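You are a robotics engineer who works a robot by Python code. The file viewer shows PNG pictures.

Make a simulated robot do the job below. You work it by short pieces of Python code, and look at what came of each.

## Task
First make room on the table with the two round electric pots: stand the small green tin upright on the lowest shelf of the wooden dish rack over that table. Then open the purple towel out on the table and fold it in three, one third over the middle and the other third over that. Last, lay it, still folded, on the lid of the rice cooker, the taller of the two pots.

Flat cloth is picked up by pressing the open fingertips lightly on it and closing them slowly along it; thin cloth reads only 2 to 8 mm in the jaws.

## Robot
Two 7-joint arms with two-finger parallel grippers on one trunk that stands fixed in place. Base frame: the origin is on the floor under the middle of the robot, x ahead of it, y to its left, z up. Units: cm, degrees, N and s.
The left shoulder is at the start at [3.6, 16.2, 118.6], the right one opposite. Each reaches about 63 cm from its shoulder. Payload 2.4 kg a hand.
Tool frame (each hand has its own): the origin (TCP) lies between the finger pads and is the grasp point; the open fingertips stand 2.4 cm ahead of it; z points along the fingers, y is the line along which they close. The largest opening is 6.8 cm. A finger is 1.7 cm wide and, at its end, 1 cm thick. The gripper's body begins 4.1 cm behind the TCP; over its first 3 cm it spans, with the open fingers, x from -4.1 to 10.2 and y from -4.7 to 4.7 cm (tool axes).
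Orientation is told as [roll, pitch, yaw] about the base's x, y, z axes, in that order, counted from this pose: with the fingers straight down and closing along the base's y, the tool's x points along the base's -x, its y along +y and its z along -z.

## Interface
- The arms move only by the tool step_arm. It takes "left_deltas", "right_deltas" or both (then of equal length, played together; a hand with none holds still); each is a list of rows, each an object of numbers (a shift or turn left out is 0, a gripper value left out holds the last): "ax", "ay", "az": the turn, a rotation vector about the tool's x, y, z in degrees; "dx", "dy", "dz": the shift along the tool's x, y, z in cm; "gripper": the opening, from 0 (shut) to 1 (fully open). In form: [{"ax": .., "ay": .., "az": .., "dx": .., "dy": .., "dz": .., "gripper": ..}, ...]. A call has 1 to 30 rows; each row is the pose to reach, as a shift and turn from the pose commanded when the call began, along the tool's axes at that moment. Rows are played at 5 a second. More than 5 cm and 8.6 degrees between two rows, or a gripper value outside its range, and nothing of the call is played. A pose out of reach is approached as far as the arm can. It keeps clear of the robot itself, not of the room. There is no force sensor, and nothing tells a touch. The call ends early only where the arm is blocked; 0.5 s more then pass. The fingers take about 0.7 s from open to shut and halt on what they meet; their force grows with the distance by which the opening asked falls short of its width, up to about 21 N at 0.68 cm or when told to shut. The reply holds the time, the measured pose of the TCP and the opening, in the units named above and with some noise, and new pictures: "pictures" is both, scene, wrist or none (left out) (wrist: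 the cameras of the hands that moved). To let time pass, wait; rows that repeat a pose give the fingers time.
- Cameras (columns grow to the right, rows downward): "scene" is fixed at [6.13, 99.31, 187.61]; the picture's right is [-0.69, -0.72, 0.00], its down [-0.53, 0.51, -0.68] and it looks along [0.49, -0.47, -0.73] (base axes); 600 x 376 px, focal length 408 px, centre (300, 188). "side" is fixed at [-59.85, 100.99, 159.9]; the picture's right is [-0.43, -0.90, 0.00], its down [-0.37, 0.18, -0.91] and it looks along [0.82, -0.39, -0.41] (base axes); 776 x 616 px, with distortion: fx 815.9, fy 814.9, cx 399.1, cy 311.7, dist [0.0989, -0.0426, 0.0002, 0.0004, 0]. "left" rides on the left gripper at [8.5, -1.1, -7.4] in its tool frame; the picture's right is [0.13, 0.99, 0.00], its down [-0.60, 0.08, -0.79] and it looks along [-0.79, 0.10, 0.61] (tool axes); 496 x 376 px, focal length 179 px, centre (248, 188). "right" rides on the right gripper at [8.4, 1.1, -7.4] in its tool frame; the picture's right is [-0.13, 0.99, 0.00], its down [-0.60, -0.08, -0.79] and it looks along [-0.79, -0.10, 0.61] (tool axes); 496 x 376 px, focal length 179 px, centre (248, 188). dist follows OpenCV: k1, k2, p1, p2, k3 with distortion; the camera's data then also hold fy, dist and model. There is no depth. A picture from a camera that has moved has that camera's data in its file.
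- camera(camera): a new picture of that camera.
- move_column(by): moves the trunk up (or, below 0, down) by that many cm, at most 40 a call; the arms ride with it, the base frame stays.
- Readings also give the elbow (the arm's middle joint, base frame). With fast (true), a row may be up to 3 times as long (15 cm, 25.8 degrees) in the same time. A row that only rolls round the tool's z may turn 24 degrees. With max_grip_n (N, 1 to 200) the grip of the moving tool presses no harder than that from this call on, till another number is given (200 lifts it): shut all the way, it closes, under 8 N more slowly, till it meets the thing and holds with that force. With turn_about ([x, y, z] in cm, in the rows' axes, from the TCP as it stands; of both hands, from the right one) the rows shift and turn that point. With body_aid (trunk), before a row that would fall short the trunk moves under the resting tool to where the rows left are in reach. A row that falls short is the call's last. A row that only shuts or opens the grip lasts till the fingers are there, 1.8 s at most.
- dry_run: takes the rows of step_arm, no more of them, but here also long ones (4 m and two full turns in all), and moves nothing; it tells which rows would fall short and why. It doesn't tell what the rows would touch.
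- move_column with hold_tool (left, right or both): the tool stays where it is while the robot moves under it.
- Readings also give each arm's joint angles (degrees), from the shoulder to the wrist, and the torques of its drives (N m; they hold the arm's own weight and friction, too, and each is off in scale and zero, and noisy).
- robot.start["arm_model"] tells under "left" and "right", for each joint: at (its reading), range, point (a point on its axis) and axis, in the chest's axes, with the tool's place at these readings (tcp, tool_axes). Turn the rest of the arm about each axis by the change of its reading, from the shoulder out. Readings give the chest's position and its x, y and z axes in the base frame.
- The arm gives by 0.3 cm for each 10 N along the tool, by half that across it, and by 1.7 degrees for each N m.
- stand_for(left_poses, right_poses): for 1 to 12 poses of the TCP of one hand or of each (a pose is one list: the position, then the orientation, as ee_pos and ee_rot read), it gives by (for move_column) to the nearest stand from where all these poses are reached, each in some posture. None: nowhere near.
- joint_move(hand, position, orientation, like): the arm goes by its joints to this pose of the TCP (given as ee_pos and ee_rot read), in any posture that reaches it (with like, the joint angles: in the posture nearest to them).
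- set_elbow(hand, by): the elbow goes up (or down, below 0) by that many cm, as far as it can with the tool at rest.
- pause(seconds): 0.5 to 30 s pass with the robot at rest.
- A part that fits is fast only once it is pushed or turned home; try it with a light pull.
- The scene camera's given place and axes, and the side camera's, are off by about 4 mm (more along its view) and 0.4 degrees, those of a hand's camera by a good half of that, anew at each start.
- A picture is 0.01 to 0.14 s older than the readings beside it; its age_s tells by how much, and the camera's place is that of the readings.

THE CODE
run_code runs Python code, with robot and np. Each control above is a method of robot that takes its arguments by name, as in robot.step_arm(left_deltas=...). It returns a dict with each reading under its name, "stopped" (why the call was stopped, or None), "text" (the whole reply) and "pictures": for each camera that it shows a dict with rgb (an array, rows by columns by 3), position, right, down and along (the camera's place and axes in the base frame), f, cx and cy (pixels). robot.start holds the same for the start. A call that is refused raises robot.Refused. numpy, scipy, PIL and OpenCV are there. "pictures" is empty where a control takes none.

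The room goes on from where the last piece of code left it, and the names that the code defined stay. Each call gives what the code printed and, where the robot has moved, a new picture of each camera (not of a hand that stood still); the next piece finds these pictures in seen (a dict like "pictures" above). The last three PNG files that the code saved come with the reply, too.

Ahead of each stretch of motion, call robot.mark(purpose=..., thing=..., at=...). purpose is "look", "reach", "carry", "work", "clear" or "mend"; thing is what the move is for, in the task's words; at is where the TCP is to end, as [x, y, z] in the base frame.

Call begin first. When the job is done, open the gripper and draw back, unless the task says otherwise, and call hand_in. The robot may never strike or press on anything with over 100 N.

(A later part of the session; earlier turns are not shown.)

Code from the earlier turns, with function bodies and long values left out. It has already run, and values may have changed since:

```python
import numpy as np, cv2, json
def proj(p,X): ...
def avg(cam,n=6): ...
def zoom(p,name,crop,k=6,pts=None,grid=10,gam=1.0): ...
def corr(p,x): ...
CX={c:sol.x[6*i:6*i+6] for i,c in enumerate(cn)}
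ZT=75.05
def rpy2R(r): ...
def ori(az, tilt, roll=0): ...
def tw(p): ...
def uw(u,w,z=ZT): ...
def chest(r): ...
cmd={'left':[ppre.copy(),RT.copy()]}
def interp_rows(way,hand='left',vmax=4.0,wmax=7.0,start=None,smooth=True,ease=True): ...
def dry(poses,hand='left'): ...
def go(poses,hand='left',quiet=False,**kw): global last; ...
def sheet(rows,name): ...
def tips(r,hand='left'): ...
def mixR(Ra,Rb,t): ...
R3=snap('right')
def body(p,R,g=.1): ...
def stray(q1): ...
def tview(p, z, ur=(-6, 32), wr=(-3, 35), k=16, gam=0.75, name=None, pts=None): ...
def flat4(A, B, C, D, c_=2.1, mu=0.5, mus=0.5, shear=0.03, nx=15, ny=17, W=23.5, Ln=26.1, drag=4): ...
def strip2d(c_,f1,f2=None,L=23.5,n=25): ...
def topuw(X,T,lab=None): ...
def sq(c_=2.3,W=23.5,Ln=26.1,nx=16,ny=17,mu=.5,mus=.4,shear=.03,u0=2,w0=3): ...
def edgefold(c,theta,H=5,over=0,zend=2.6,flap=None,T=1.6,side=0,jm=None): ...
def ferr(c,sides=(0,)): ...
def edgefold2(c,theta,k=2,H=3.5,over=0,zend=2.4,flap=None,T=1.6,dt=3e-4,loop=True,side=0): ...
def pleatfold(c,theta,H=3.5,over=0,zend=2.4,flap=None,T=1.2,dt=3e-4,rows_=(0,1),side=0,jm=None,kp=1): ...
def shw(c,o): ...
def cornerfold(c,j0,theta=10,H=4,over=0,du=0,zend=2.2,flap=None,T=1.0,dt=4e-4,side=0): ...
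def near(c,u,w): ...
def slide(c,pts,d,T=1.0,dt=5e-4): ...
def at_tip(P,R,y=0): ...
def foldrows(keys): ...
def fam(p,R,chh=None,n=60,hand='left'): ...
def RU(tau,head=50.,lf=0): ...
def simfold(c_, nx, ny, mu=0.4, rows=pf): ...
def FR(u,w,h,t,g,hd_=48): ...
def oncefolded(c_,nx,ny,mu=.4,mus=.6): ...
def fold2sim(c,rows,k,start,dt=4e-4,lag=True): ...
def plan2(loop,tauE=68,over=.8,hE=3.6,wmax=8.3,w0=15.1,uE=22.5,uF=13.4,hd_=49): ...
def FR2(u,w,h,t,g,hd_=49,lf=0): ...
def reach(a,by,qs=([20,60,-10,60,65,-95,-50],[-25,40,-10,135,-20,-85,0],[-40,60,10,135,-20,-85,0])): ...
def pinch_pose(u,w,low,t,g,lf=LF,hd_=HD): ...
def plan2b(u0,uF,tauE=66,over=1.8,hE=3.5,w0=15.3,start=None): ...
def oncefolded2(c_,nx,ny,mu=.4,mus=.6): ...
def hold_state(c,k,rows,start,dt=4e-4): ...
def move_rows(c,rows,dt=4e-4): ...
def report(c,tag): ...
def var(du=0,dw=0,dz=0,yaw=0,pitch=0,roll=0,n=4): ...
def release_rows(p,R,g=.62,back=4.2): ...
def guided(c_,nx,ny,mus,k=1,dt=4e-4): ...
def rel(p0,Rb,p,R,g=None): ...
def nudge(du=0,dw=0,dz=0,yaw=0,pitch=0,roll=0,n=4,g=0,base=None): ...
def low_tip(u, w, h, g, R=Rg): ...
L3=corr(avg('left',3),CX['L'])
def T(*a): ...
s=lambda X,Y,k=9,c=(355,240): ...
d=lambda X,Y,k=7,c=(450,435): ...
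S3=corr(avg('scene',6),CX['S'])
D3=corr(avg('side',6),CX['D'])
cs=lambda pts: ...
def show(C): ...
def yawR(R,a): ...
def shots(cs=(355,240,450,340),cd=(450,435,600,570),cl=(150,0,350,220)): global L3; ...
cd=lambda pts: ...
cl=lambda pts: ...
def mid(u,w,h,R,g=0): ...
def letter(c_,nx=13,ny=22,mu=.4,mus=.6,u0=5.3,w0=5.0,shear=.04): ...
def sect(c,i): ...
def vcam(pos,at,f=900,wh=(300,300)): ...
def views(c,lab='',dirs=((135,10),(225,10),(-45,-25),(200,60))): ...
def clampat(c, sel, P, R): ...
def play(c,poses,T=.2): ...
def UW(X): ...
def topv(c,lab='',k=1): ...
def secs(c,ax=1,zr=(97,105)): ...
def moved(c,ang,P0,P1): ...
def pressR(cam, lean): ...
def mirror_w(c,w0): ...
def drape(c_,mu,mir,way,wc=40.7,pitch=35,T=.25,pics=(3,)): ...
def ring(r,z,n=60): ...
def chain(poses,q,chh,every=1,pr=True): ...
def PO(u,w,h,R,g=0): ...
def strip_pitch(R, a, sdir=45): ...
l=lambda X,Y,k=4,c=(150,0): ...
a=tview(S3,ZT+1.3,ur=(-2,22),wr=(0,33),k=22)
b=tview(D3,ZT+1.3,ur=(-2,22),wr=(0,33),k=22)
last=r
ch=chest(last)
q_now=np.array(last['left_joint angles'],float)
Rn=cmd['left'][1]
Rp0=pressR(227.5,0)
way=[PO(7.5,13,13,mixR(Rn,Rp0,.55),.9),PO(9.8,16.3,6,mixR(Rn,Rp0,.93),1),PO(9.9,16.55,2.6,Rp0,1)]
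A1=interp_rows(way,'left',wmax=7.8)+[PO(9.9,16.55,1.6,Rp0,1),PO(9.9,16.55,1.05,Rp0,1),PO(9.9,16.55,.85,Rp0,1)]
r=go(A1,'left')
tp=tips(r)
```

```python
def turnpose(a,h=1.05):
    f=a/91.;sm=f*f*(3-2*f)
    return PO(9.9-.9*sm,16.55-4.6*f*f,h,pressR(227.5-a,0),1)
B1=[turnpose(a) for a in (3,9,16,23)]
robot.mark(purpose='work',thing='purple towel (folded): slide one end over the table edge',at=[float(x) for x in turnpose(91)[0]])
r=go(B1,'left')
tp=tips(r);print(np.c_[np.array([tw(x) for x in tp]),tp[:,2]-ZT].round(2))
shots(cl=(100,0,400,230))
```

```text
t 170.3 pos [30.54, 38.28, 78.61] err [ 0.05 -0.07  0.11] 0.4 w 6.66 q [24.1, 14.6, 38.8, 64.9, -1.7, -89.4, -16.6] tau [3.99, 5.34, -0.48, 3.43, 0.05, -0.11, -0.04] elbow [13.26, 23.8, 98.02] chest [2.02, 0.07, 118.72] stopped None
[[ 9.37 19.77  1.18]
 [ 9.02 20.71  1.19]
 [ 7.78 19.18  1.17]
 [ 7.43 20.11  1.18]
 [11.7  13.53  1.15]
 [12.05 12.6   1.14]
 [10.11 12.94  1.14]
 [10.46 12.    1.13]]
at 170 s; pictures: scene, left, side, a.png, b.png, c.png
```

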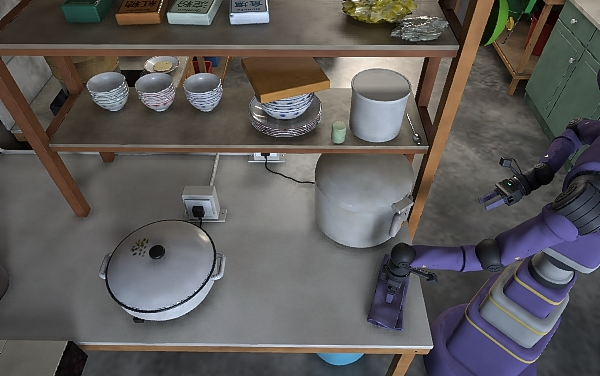

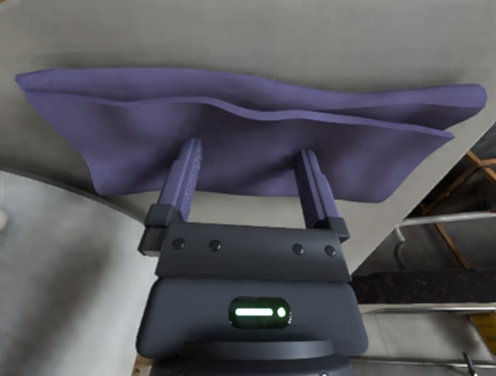

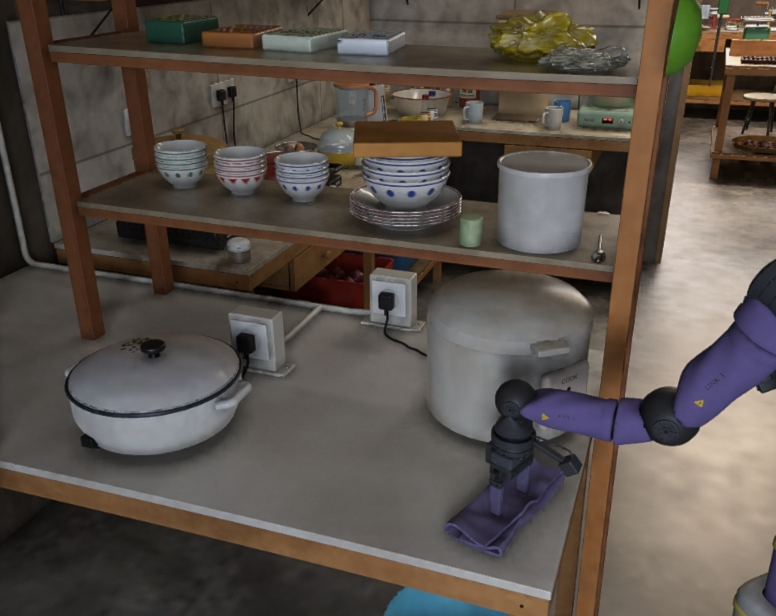

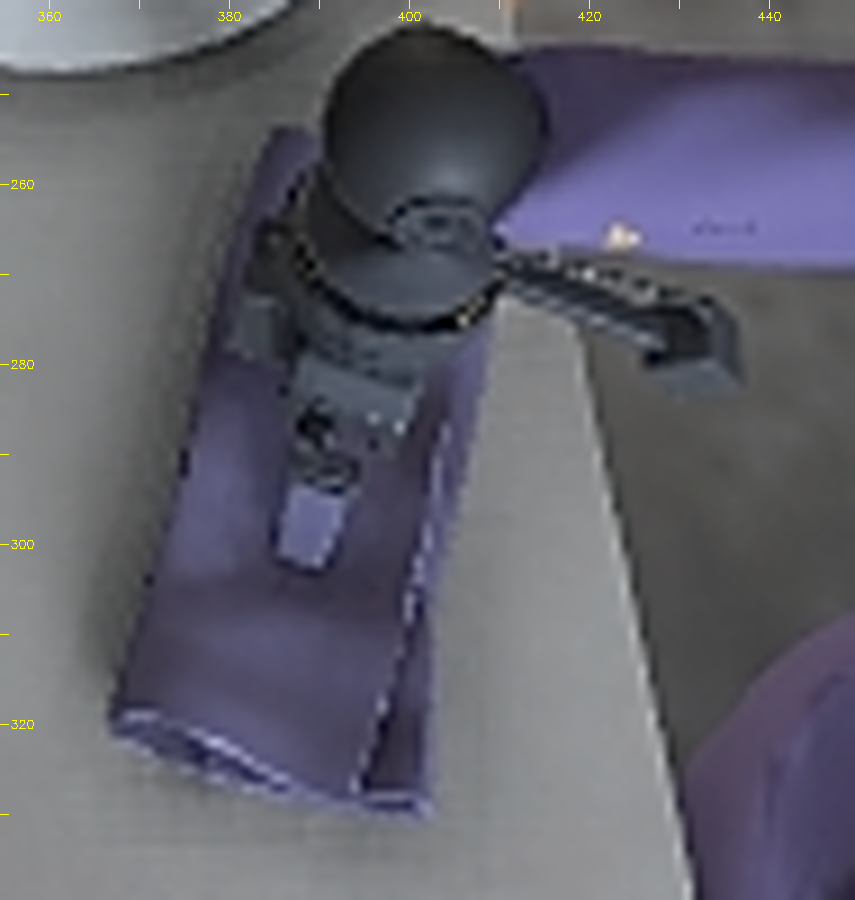

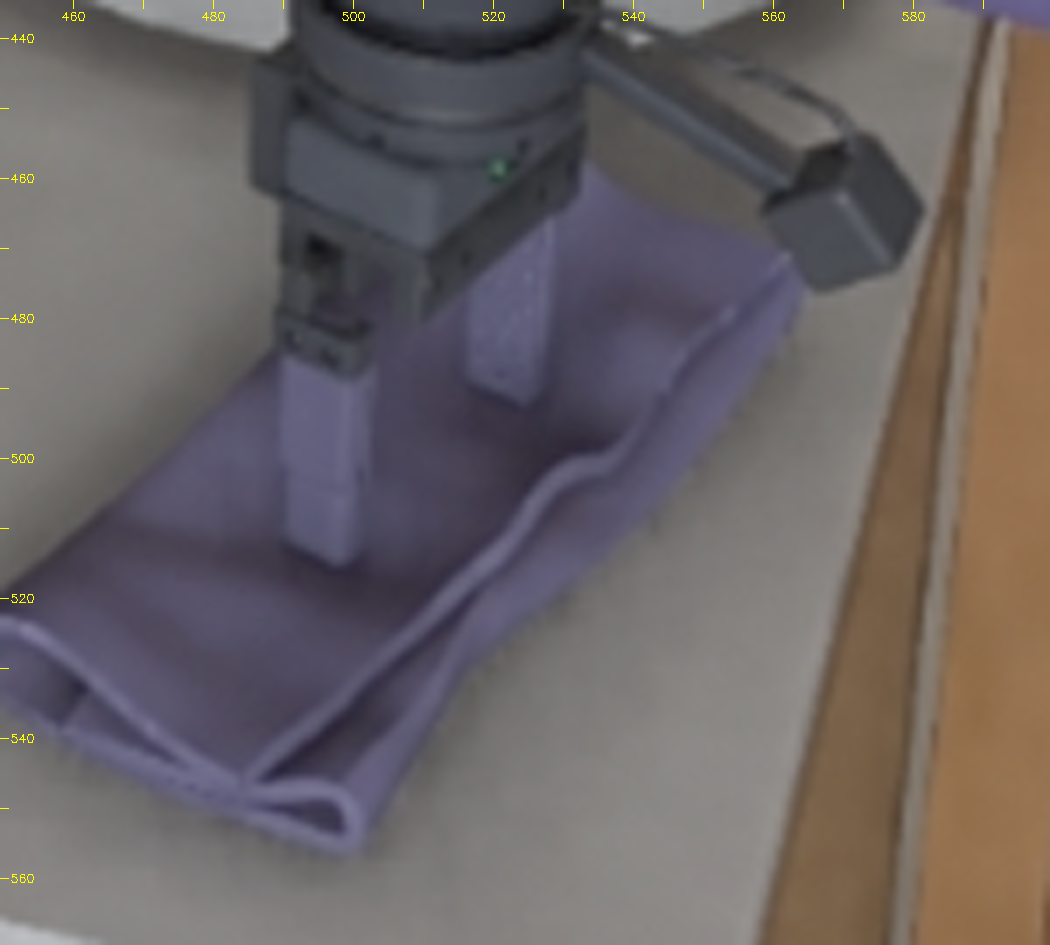

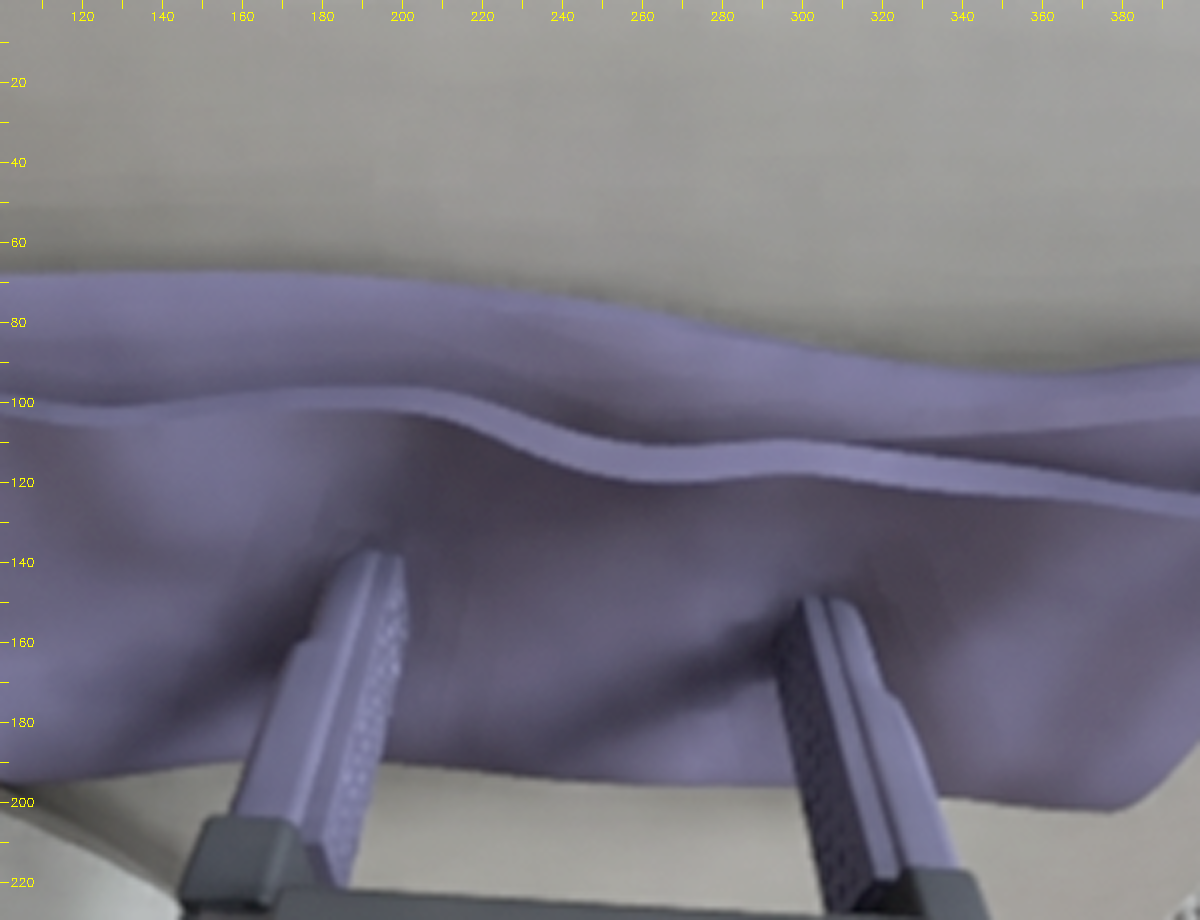

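```python
B2=[turnpose(a,.95) for a in (27,34,42,50,58)]
r=go(B2,'left')
tp=tips(r);print(np.c_[np.array([tw(x) for x in tp]),tp[:,2]-ZT].round(2))
shots(cs=(345,245,450,340),cd=(420,435,600,570),cl=(0,30,496,230))
zoom(L3,'c.png',(0,30,496,230),2,gam=.7)
```

```text
t 171.7 pos [29.11, 38.97, 78.59] err [ 0.07 -0.15  0.19] 0.4 w 6.65 q [18.0, 19.9, 32.2, 67.1, 9.0, -89.9, -47.0] tau [2.57, 5.83, 0.13, 3.43, 0.0, -0.31, 0.02] elbow [11.31, 25.8, 97.72] chest [2.02, 0.07, 118.72] stopped None
[[ 6.95 17.44  1.16]
 [ 6.12 18.    1.17]
 [ 5.99 16.04  1.15]
 [ 5.16 16.6   1.16]
 [12.43 13.68  1.13]
 [13.26 13.12  1.12]
 [11.47 12.28  1.12]
 [12.3  11.72  1.11]]
at 172 s; pictures: scene, left, side, a.png, b.png, c.png
```

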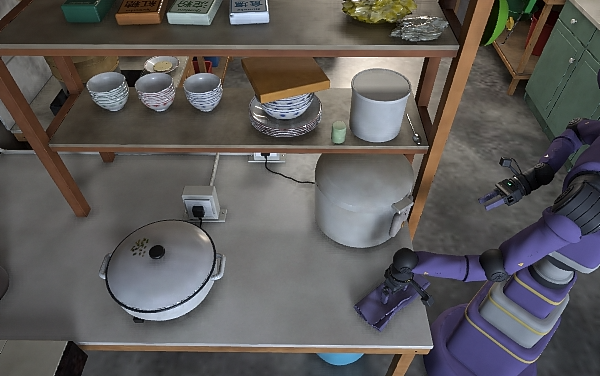

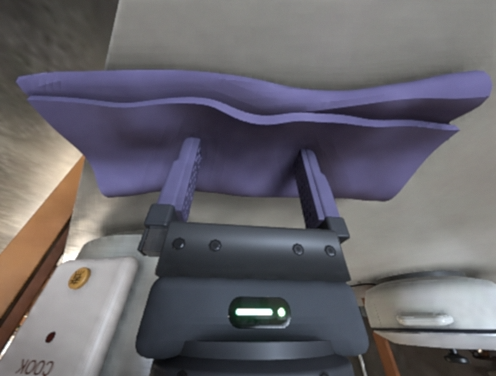

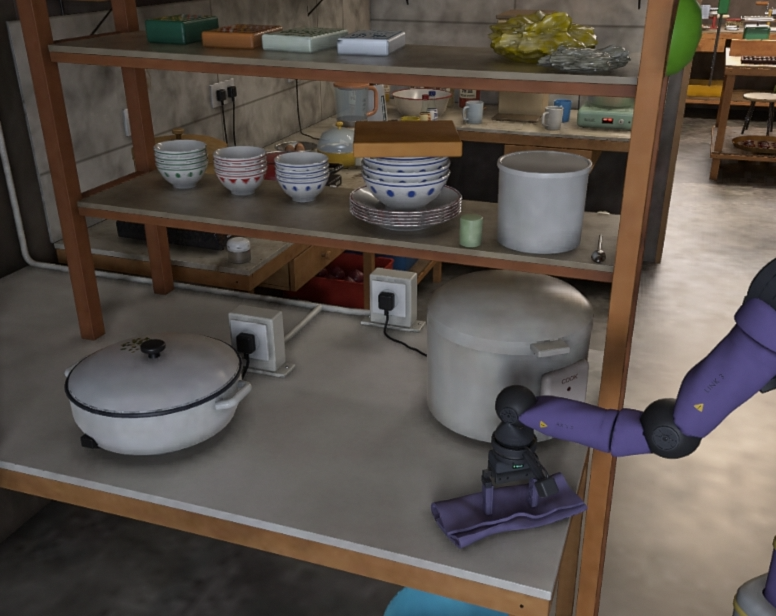

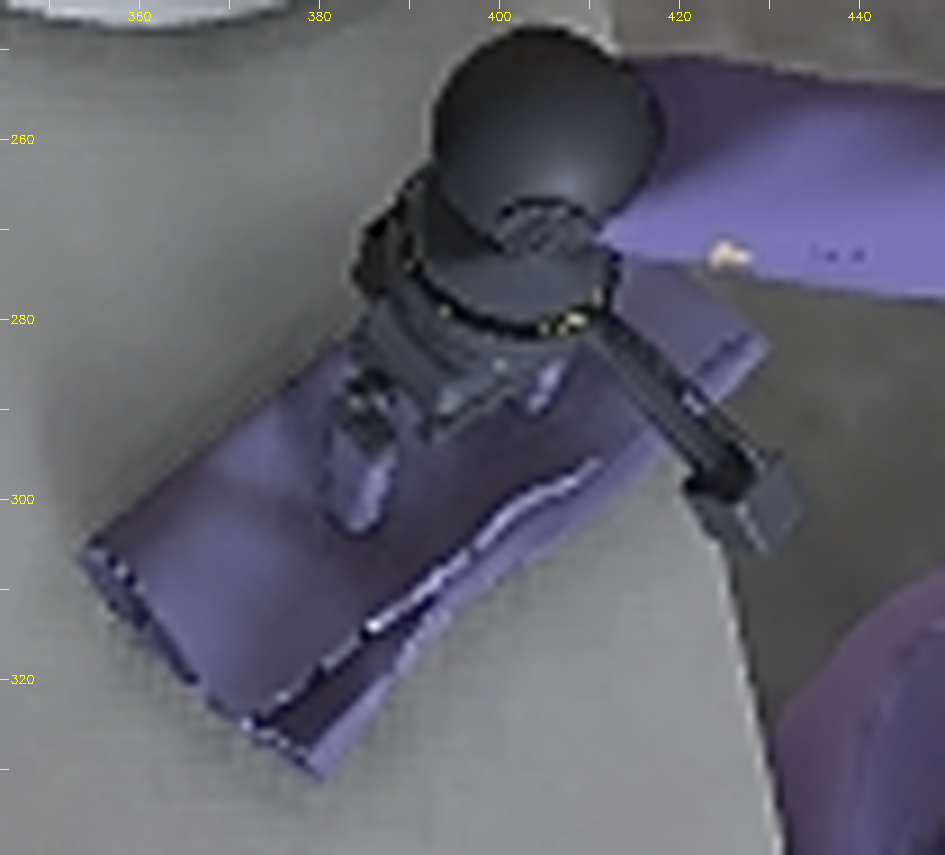

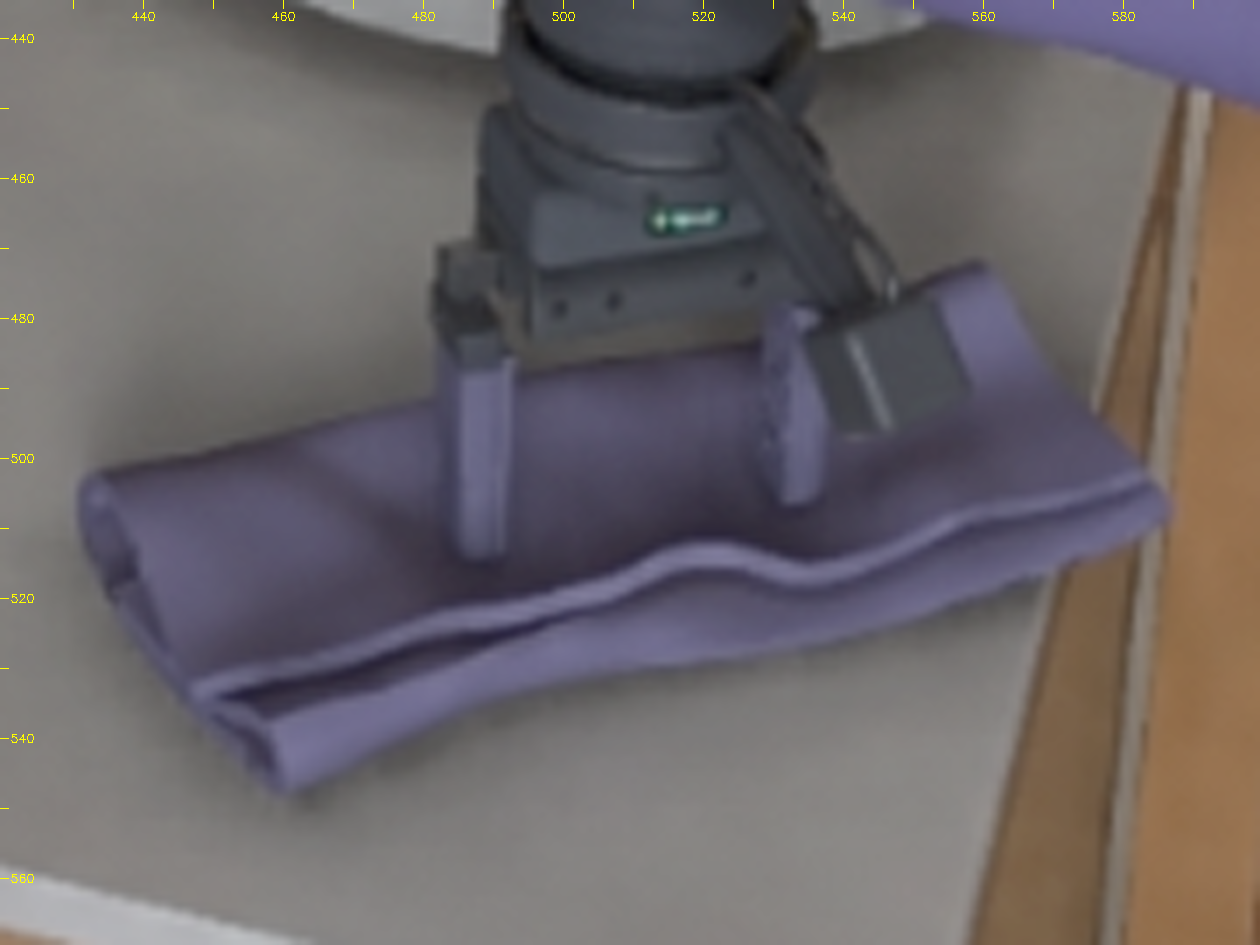

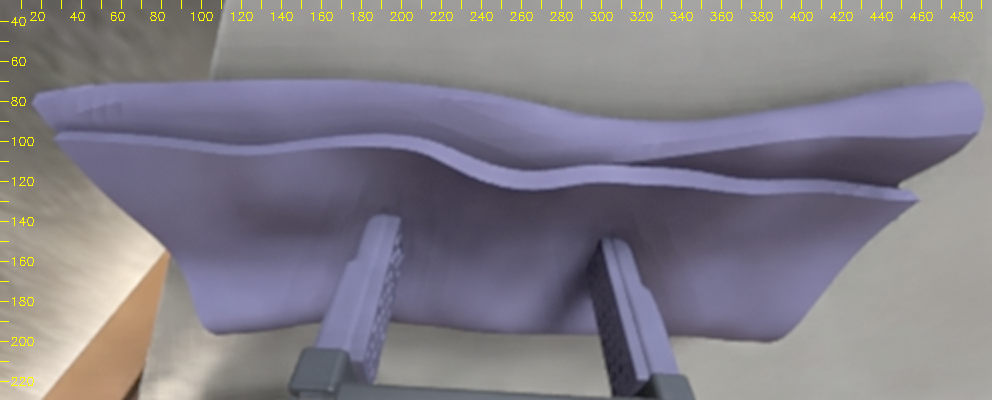

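```python
s=lambda X,Y,k=9,c=(345,245):(S3,c[0]+X/k,c[1]+Y/k)
d=lambda X,Y,k=7,c=(420,435):(D3,c[0]+X/k,c[1]+Y/k)
l=lambda X,Y,k=2,c=(0,30):(L3,c[0]+X/k,c[1]+Y/k)
print('B',T(s(750,335),d(1148,480),l(57,135)))
print('fold1 held',T(s(768,348),d(1168,508),l(35,100)))
print('A',T(s(248,722),d(192,690),l(917,198)))
print('fold1 free',T(s(322,778),d(280,775),l(980,105)))
print('fold2 free',T(s(82,552),d(90,495),l(785,335)))
print('fold2 held',T(d(985,270),l(212,332)))
a=tview(S3,ZT+1.3,ur=(-6,25),wr=(-2,28),k=20);b=tview(L3,ZT+1.3,ur=(-6,25),wr=(-2,28),k=20);sheet([[a,b]],'a.png')
```

```text
B (array([-1.72, 18.62,  2.18]), array([0.18, 0.11, 0.25]))
fold1 held (array([-2.31, 18.33,  1.76]), array([0.18, 0.05, 0.23]))
A (array([16.63,  4.88,  1.73]), array([0.2 , 0.17, 0.18]))
fold1 free (array([14.42,  3.37,  1.41]), array([0.21, 0.21, 0.4 ]))
fold2 free (array([21.02,  9.97,  2.15]), array([0.39, 0.35, 0.25]))
fold2 held (array([ 2.89, 24.06,  3.13]), array([0.11, 0.11]))
at 172 s; pictures: a.png
```

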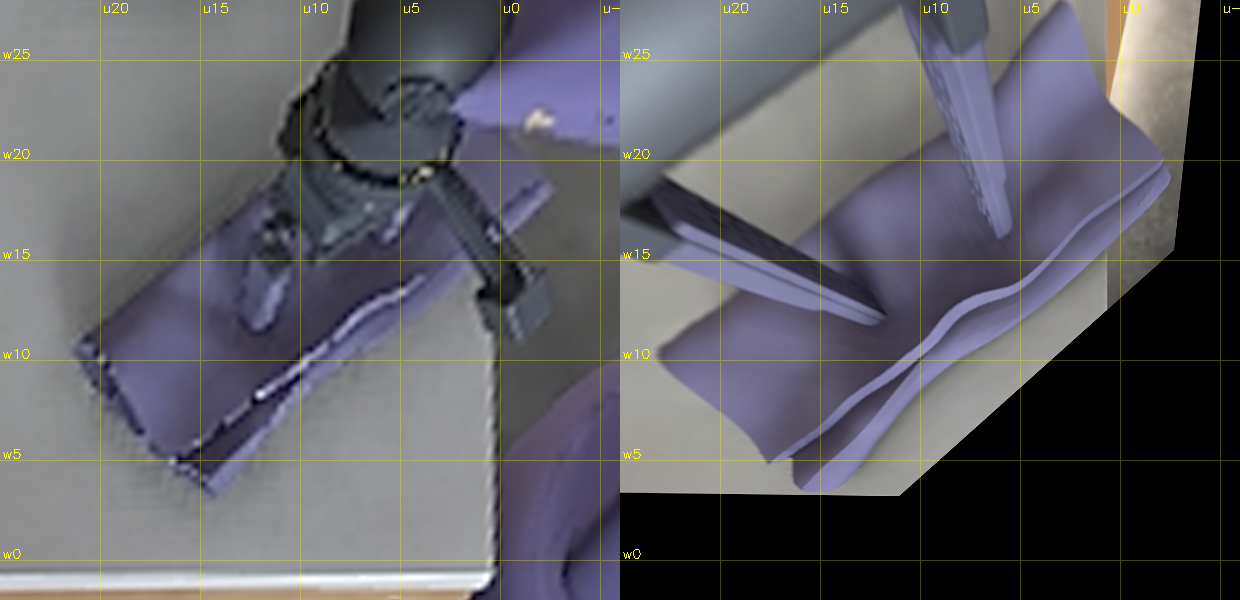

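```python
def turn2(f,h=.97):
    a=58+37*f;return PO(9.17-1.15*f-.9*np.sin(np.pi*f)*.5,14.68-6.0*f,h,pressR(227.5-a,0),1)
B3=[turn2(f) for f in (.1,.28,.48,.68,.87,1)]
print(dry(B3,'left'))
robot.mark(purpose='work',thing='purple towel (folded): slide one end over the table edge',at=[float(x) for x in B3[-1][0]])
r=go(B3,'left')
shots(cs=(345,265,450,350),cd=(420,455,600,590),cl=(0,30,496,230))
zoom(L3,'c.png',(0,30,496,230),2,gam=.7)
```

```text
every row is in reach
t 173.3 pos [23.9, 42.39, 78.6] err [-0.01 -0.09  0.18] 0.4 w 6.66 q [5.4, 27.7, 32.0, 71.8, 22.5, -88.7, -84.0] tau [2.27, 7.85, 1.36, 2.95, -0.24, 0.06, -0.02] elbow [6.3, 28.59, 98.18] chest [2.02, 0.18, 118.67] stopped None
at 173 s; pictures: scene, left, side, a.png, b.png, c.png
```

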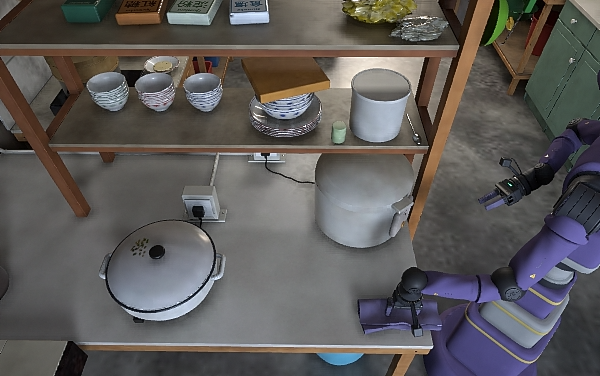

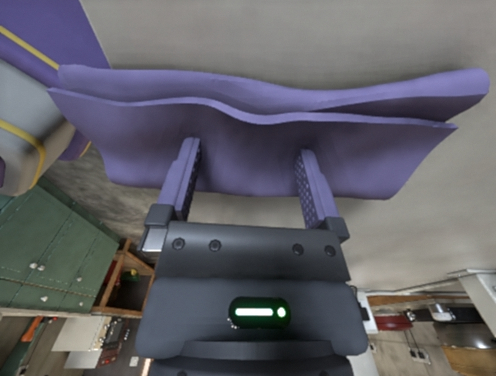

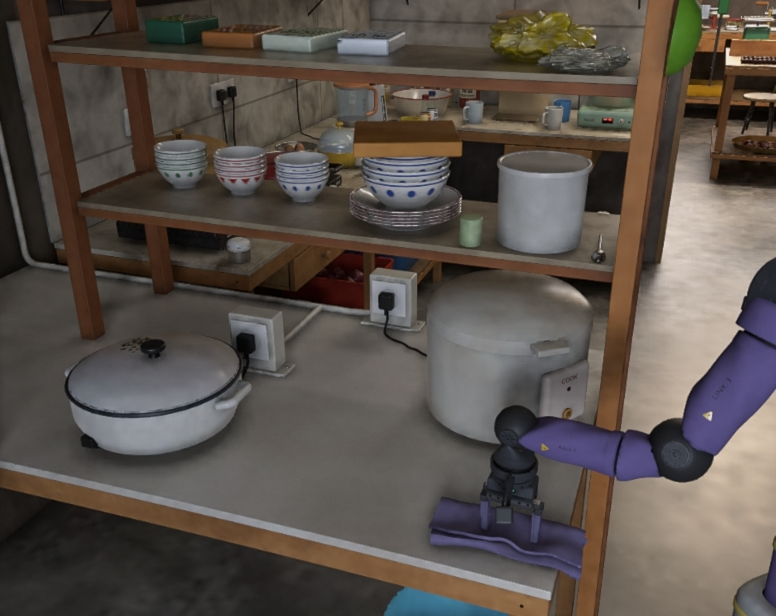

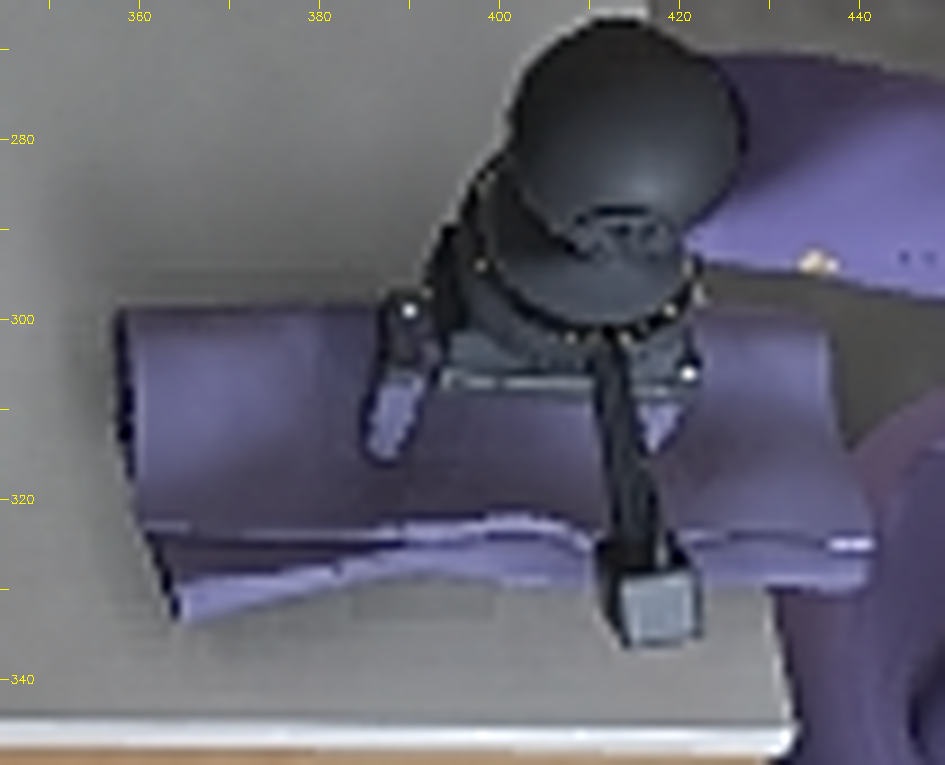

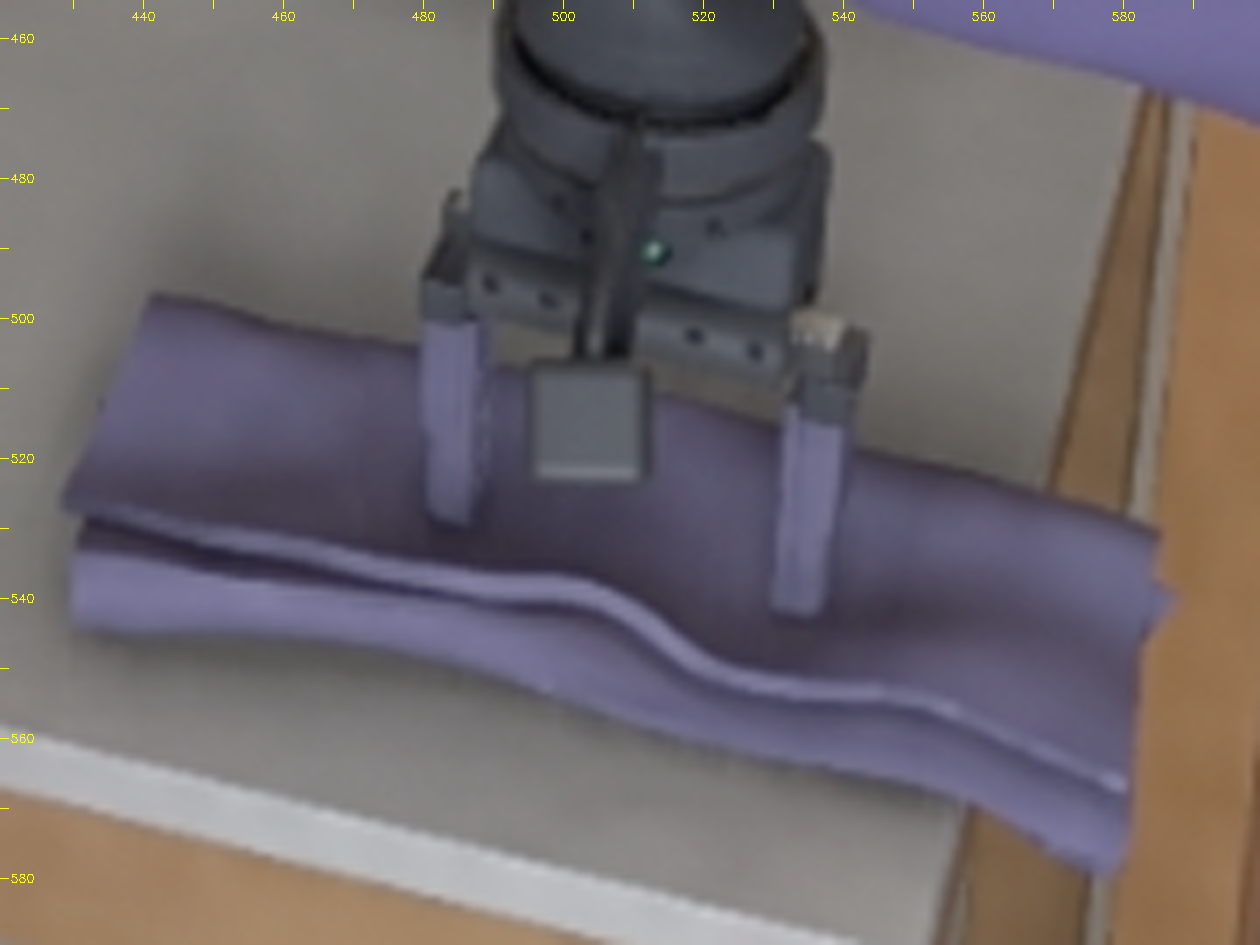

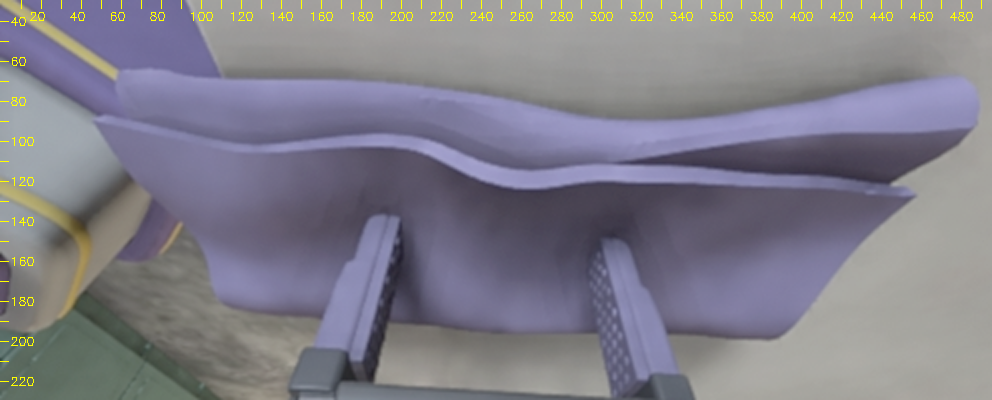

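```python
s=lambda X,Y,k=9,c=(345,265):(S3,c[0]+X/k,c[1]+Y/k)
d=lambda X,Y,k=7,c=(420,455):(D3,c[0]+X/k,c[1]+Y/k)
print('B',T(s(875,543),d(1125,787),l(95,118)))
print('fold1 held',T(s(866,582),d(1118,868),l(122,72)))
print('fold2 held',T(s(825,320),d(1160,530),l(222,298)))
print('A',T(s(135,525),d(65,503),l(915,193)))
print('fold1 free',T(s(180,615),d(72,600),l(978,100)))
print('fold2 free',T(s(125,315),d(155,297),l(780,337)))
print(proj(R3,[uw(-3,9,ZT)]))
R3=corr(avg('right',8),CX['R'])
zoom(R3,'a.png',(140,50,230,130),11,gam=.55)
```

```text
B (array([-3.34,  5.42,  0.81]), array([0.15, 0.08, 0.09]))
fold1 held (array([-3.39,  4.93, -0.93]), array([0.14, 0.06, 0.12]))
fold2 held (array([-3.1 , 12.48,  1.62]), array([0.23, 0.25, 0.41]))
A (array([19.88,  5.35,  1.62]), array([0.06, 0.05, 0.06]))
fold1 free (array([18.79,  2.67,  1.52]), array([0.11, 0.12, 0.22]))
fold2 free (array([19.83, 11.82,  2.54]), array([0.25, 0.11, 0.28]))
[[177.99 123.24]]
at 173 s; pictures: a.png
```

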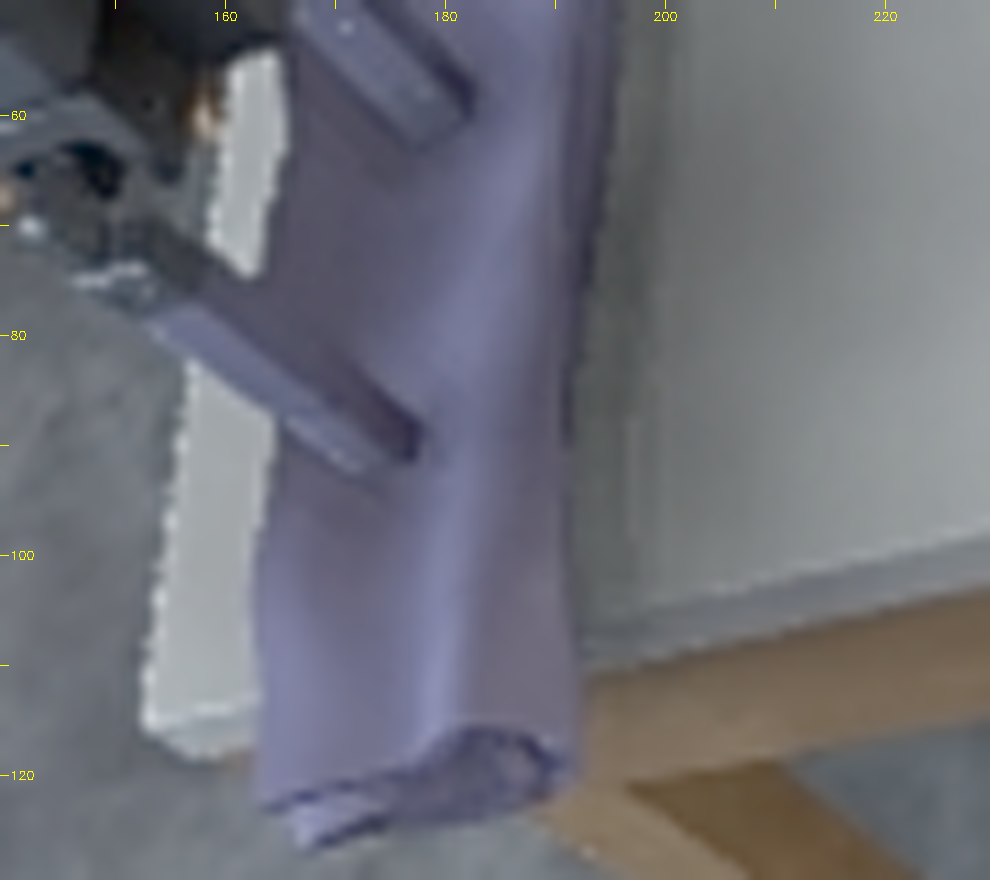

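```python
ch=chest(last);q_now=np.array(last['left_joint angles'],float)
Rp1=cmd['left'][1];Rk=ori(28,74,90)
def LT(u,w,h,g,R=None): return low_tip(u,w,h,g,Rk if R is None else R)
way=[PO(7.9,8.7,3.6,Rp1,1),PO(5.8,8.6,6.3,mixR(Rp1,Rk,.18),1),PO(.5,8.3,7.2,mixR(Rp1,Rk,.55),.95),PO(-3.9,7.9,5.0,mixR(Rp1,Rk,.87),.9),LT(-5.2,7.5,-1.2,.88),LT(-4.5,7.7,-2.0,.86)]
C1=interp_rows(way,'left',wmax=7.8)
print(len(C1));chain(C1,q_now,ch,1)
for a in C1:
    f=body(*a)[0];q=UW(f);i=q[:,2].argmin();print(q[i].round(1),q[:4,0].max().round(1),end=' | ')
C2=[LT(-3.2,8.1,-2.1,.86),LT(-1.8,8.55,-2.1,.86),LT(-.7,8.9,-1.7,.8),LT(-.6,8.9,-.8,.62),LT(-.6,8.9,-.1,.4),LT(-.6,8.9,.05,.15),LT(-.6,8.9,.4,0)]
print();print(dry(C1+C2,'left'))
```

```text
11
0 [  2  27  34  82  23 -95 -82] 0.0 0.0 elbow [ 5. 29. 98.] wrist [23. 42. 98.] {'tipz': 4.11, 'bodyz': 10.6, 'cook': 19.3, 'xmax': 28.7}
1 [ -6  23  39  97  24 -93 -82] 0.0 0.0 elbow [ 2. 27. 97.] wrist [ 20.  40. 100.] {'tipz': 5.2, 'bodyz': 11.5, 'cook': 20.3, 'xmax': 27.0}
2 [-13  17  42 107  24 -87 -83] 0.0 0.0 elbow [-1. 25. 97.] wrist [ 17.  37. 100.] {'tipz': 5.13, 'bodyz': 11.2, 'cook': 21.4, 'xmax': 25.5}
3 [-19  10  43 115  23 -78 -85] 0.0 0.0 elbow [-4. 22. 96.] wrist [14. 35. 99.] {'tipz': 4.88, 'bodyz': 10.6, 'cook': 22.6, 'xmax': 24.3}
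4 [-25   3  44 120  24 -68 -89] 0.0 0.0 elbow [-6. 19. 97.] wrist [11. 33. 98.] {'tipz': 4.65, 'bodyz': 9.9, 'cook': 23.5, 'xmax': 23.0}
5 [-31  -3  44 122  27 -55 -94] 0.0 0.0 elbow [-9. 17. 98.] wrist [ 8. 31. 97.] {'tipz': 4.44, 'bodyz': 9.1, 'cook': 24.1, 'xmax': 21.6}
6 [-38  -7  42 122  31 -40 -99] 0.0 0.0 elbow [-11.  15.  99.] wrist [ 6. 29. 95.] {'tipz': 4.06, 'bodyz': 8.1, 'cook': 25.0, 'xmax': 20.2}
7 [ -45   -7   36  118   37  -20 -104] 0.0 0.0 elbow [-13.  15. 101.] wrist [ 3. 28. 93.] {'tipz': 3.14, 'bodyz': 6.4, 'cook': 25.9, 'xmax': 18.6}
8 [ -51   -1   26  109   38    1 -102] 0.0 0.0 elbow [-14.  17. 103.] wrist [ 1. 27. 90.] {'tipz': 1.88, 'bodyz': 4.4, 'cook': 26.9, 'xmax': 17.3}
9 [-49   4  19  96  34  21 -97] 0.0 0.0 elbow [-14.  19. 102.] wrist [-1. 26. 86.] {'tipz': -0.04, 'bodyz': 1.7, 'cook': 27.6, 'xmax': 16.3}
10 [-41   8  14  78  30  36 -93] 0.0 0.0 elbow [-11.  20. 100.] wrist [-1. 26. 81.] {'tipz': -2.96, 'bodyz': -1.9, 'cook': 27.5, 'xmax': 16.4}
[3.4 7.6 4.1] 4.4 | [2.2 7.5 5.2] 3.2 | [1.  7.3 5.1] 2.0 | [-0.1  7.2  4.9] 0.8 | [-1.3  7.1  4.6] -0.4 | [-2.3  7.   4.4] -1.6 | [-3.4  6.9  4.1] -2.7 | [-4.5  6.8  3.1] -4.0 | [-5.3  6.7  1.9] -4.8 | [-5.4  6.6 -0. ] -5.1 | [-5.   8.4 -3. ] -4.3 | 
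every row is in reach
at 173 s; pictures: scene, side
```

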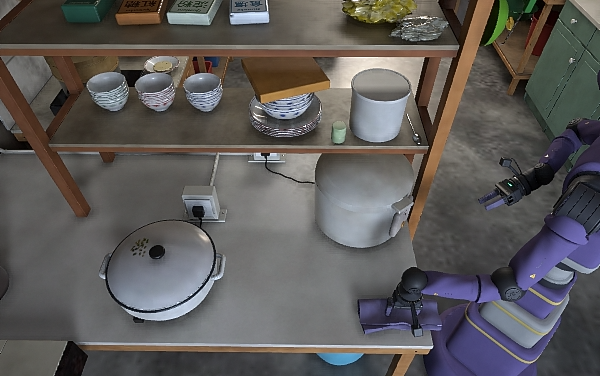

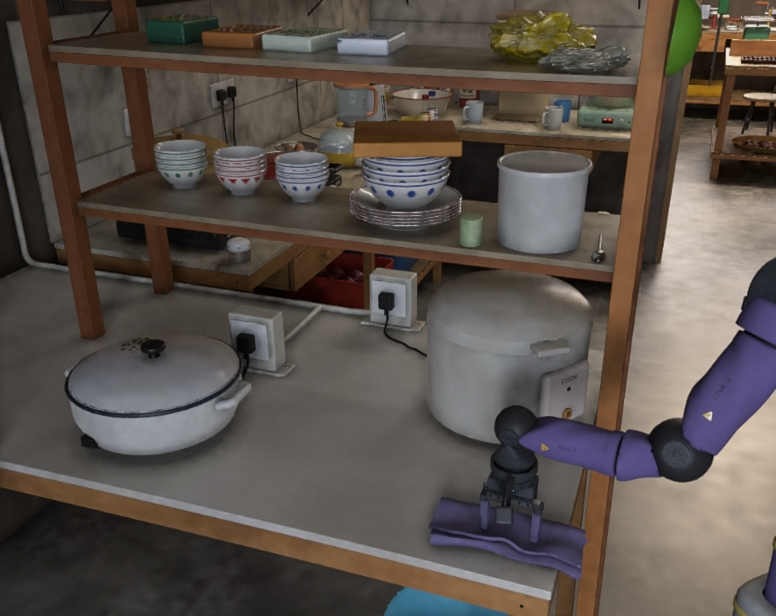

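```python
C1b=[PO(8.02,8.68,2.3,Rp1,1)]+C1
robot.mark(purpose='reach',thing='purple towel (folded), overhanging end',at=[float(x) for x in C2[-1][0]])
r=go(C1b,'left')
shots(cs=(345,265,470,350),cd=(420,455,640,600),cl=(150,20,350,230))
tp=tips(r);print(UW(tp).round(2))
```

```text
t 176.3 pos [13.14, 33.49, 76.78] err [ 0.1  -0.13  0.26] 0.5 w 5.9 q [-42.2, 12.6, 7.8, 78.4, 40.9, 39.3, -99.3] tau [-2.92, 1.79, 1.8, 2.88, 0.02, 0.86, -0.02] elbow [-11.21, 21.7, 100.77] chest [1.68, -0.02, 118.68] stopped None
[[-4.78  8.69 -1.76]
 [-5.04  8.61 -2.72]
 [-4.27  7.07 -1.77]
 [-4.53  6.99 -2.73]
 [-3.24  9.17  3.91]
 [-2.97  9.25  4.87]
 [-2.72  7.55  3.91]
 [-2.46  7.63  4.87]]
at 176 s; pictures: scene, left, side, a.png, b.png, c.png
```

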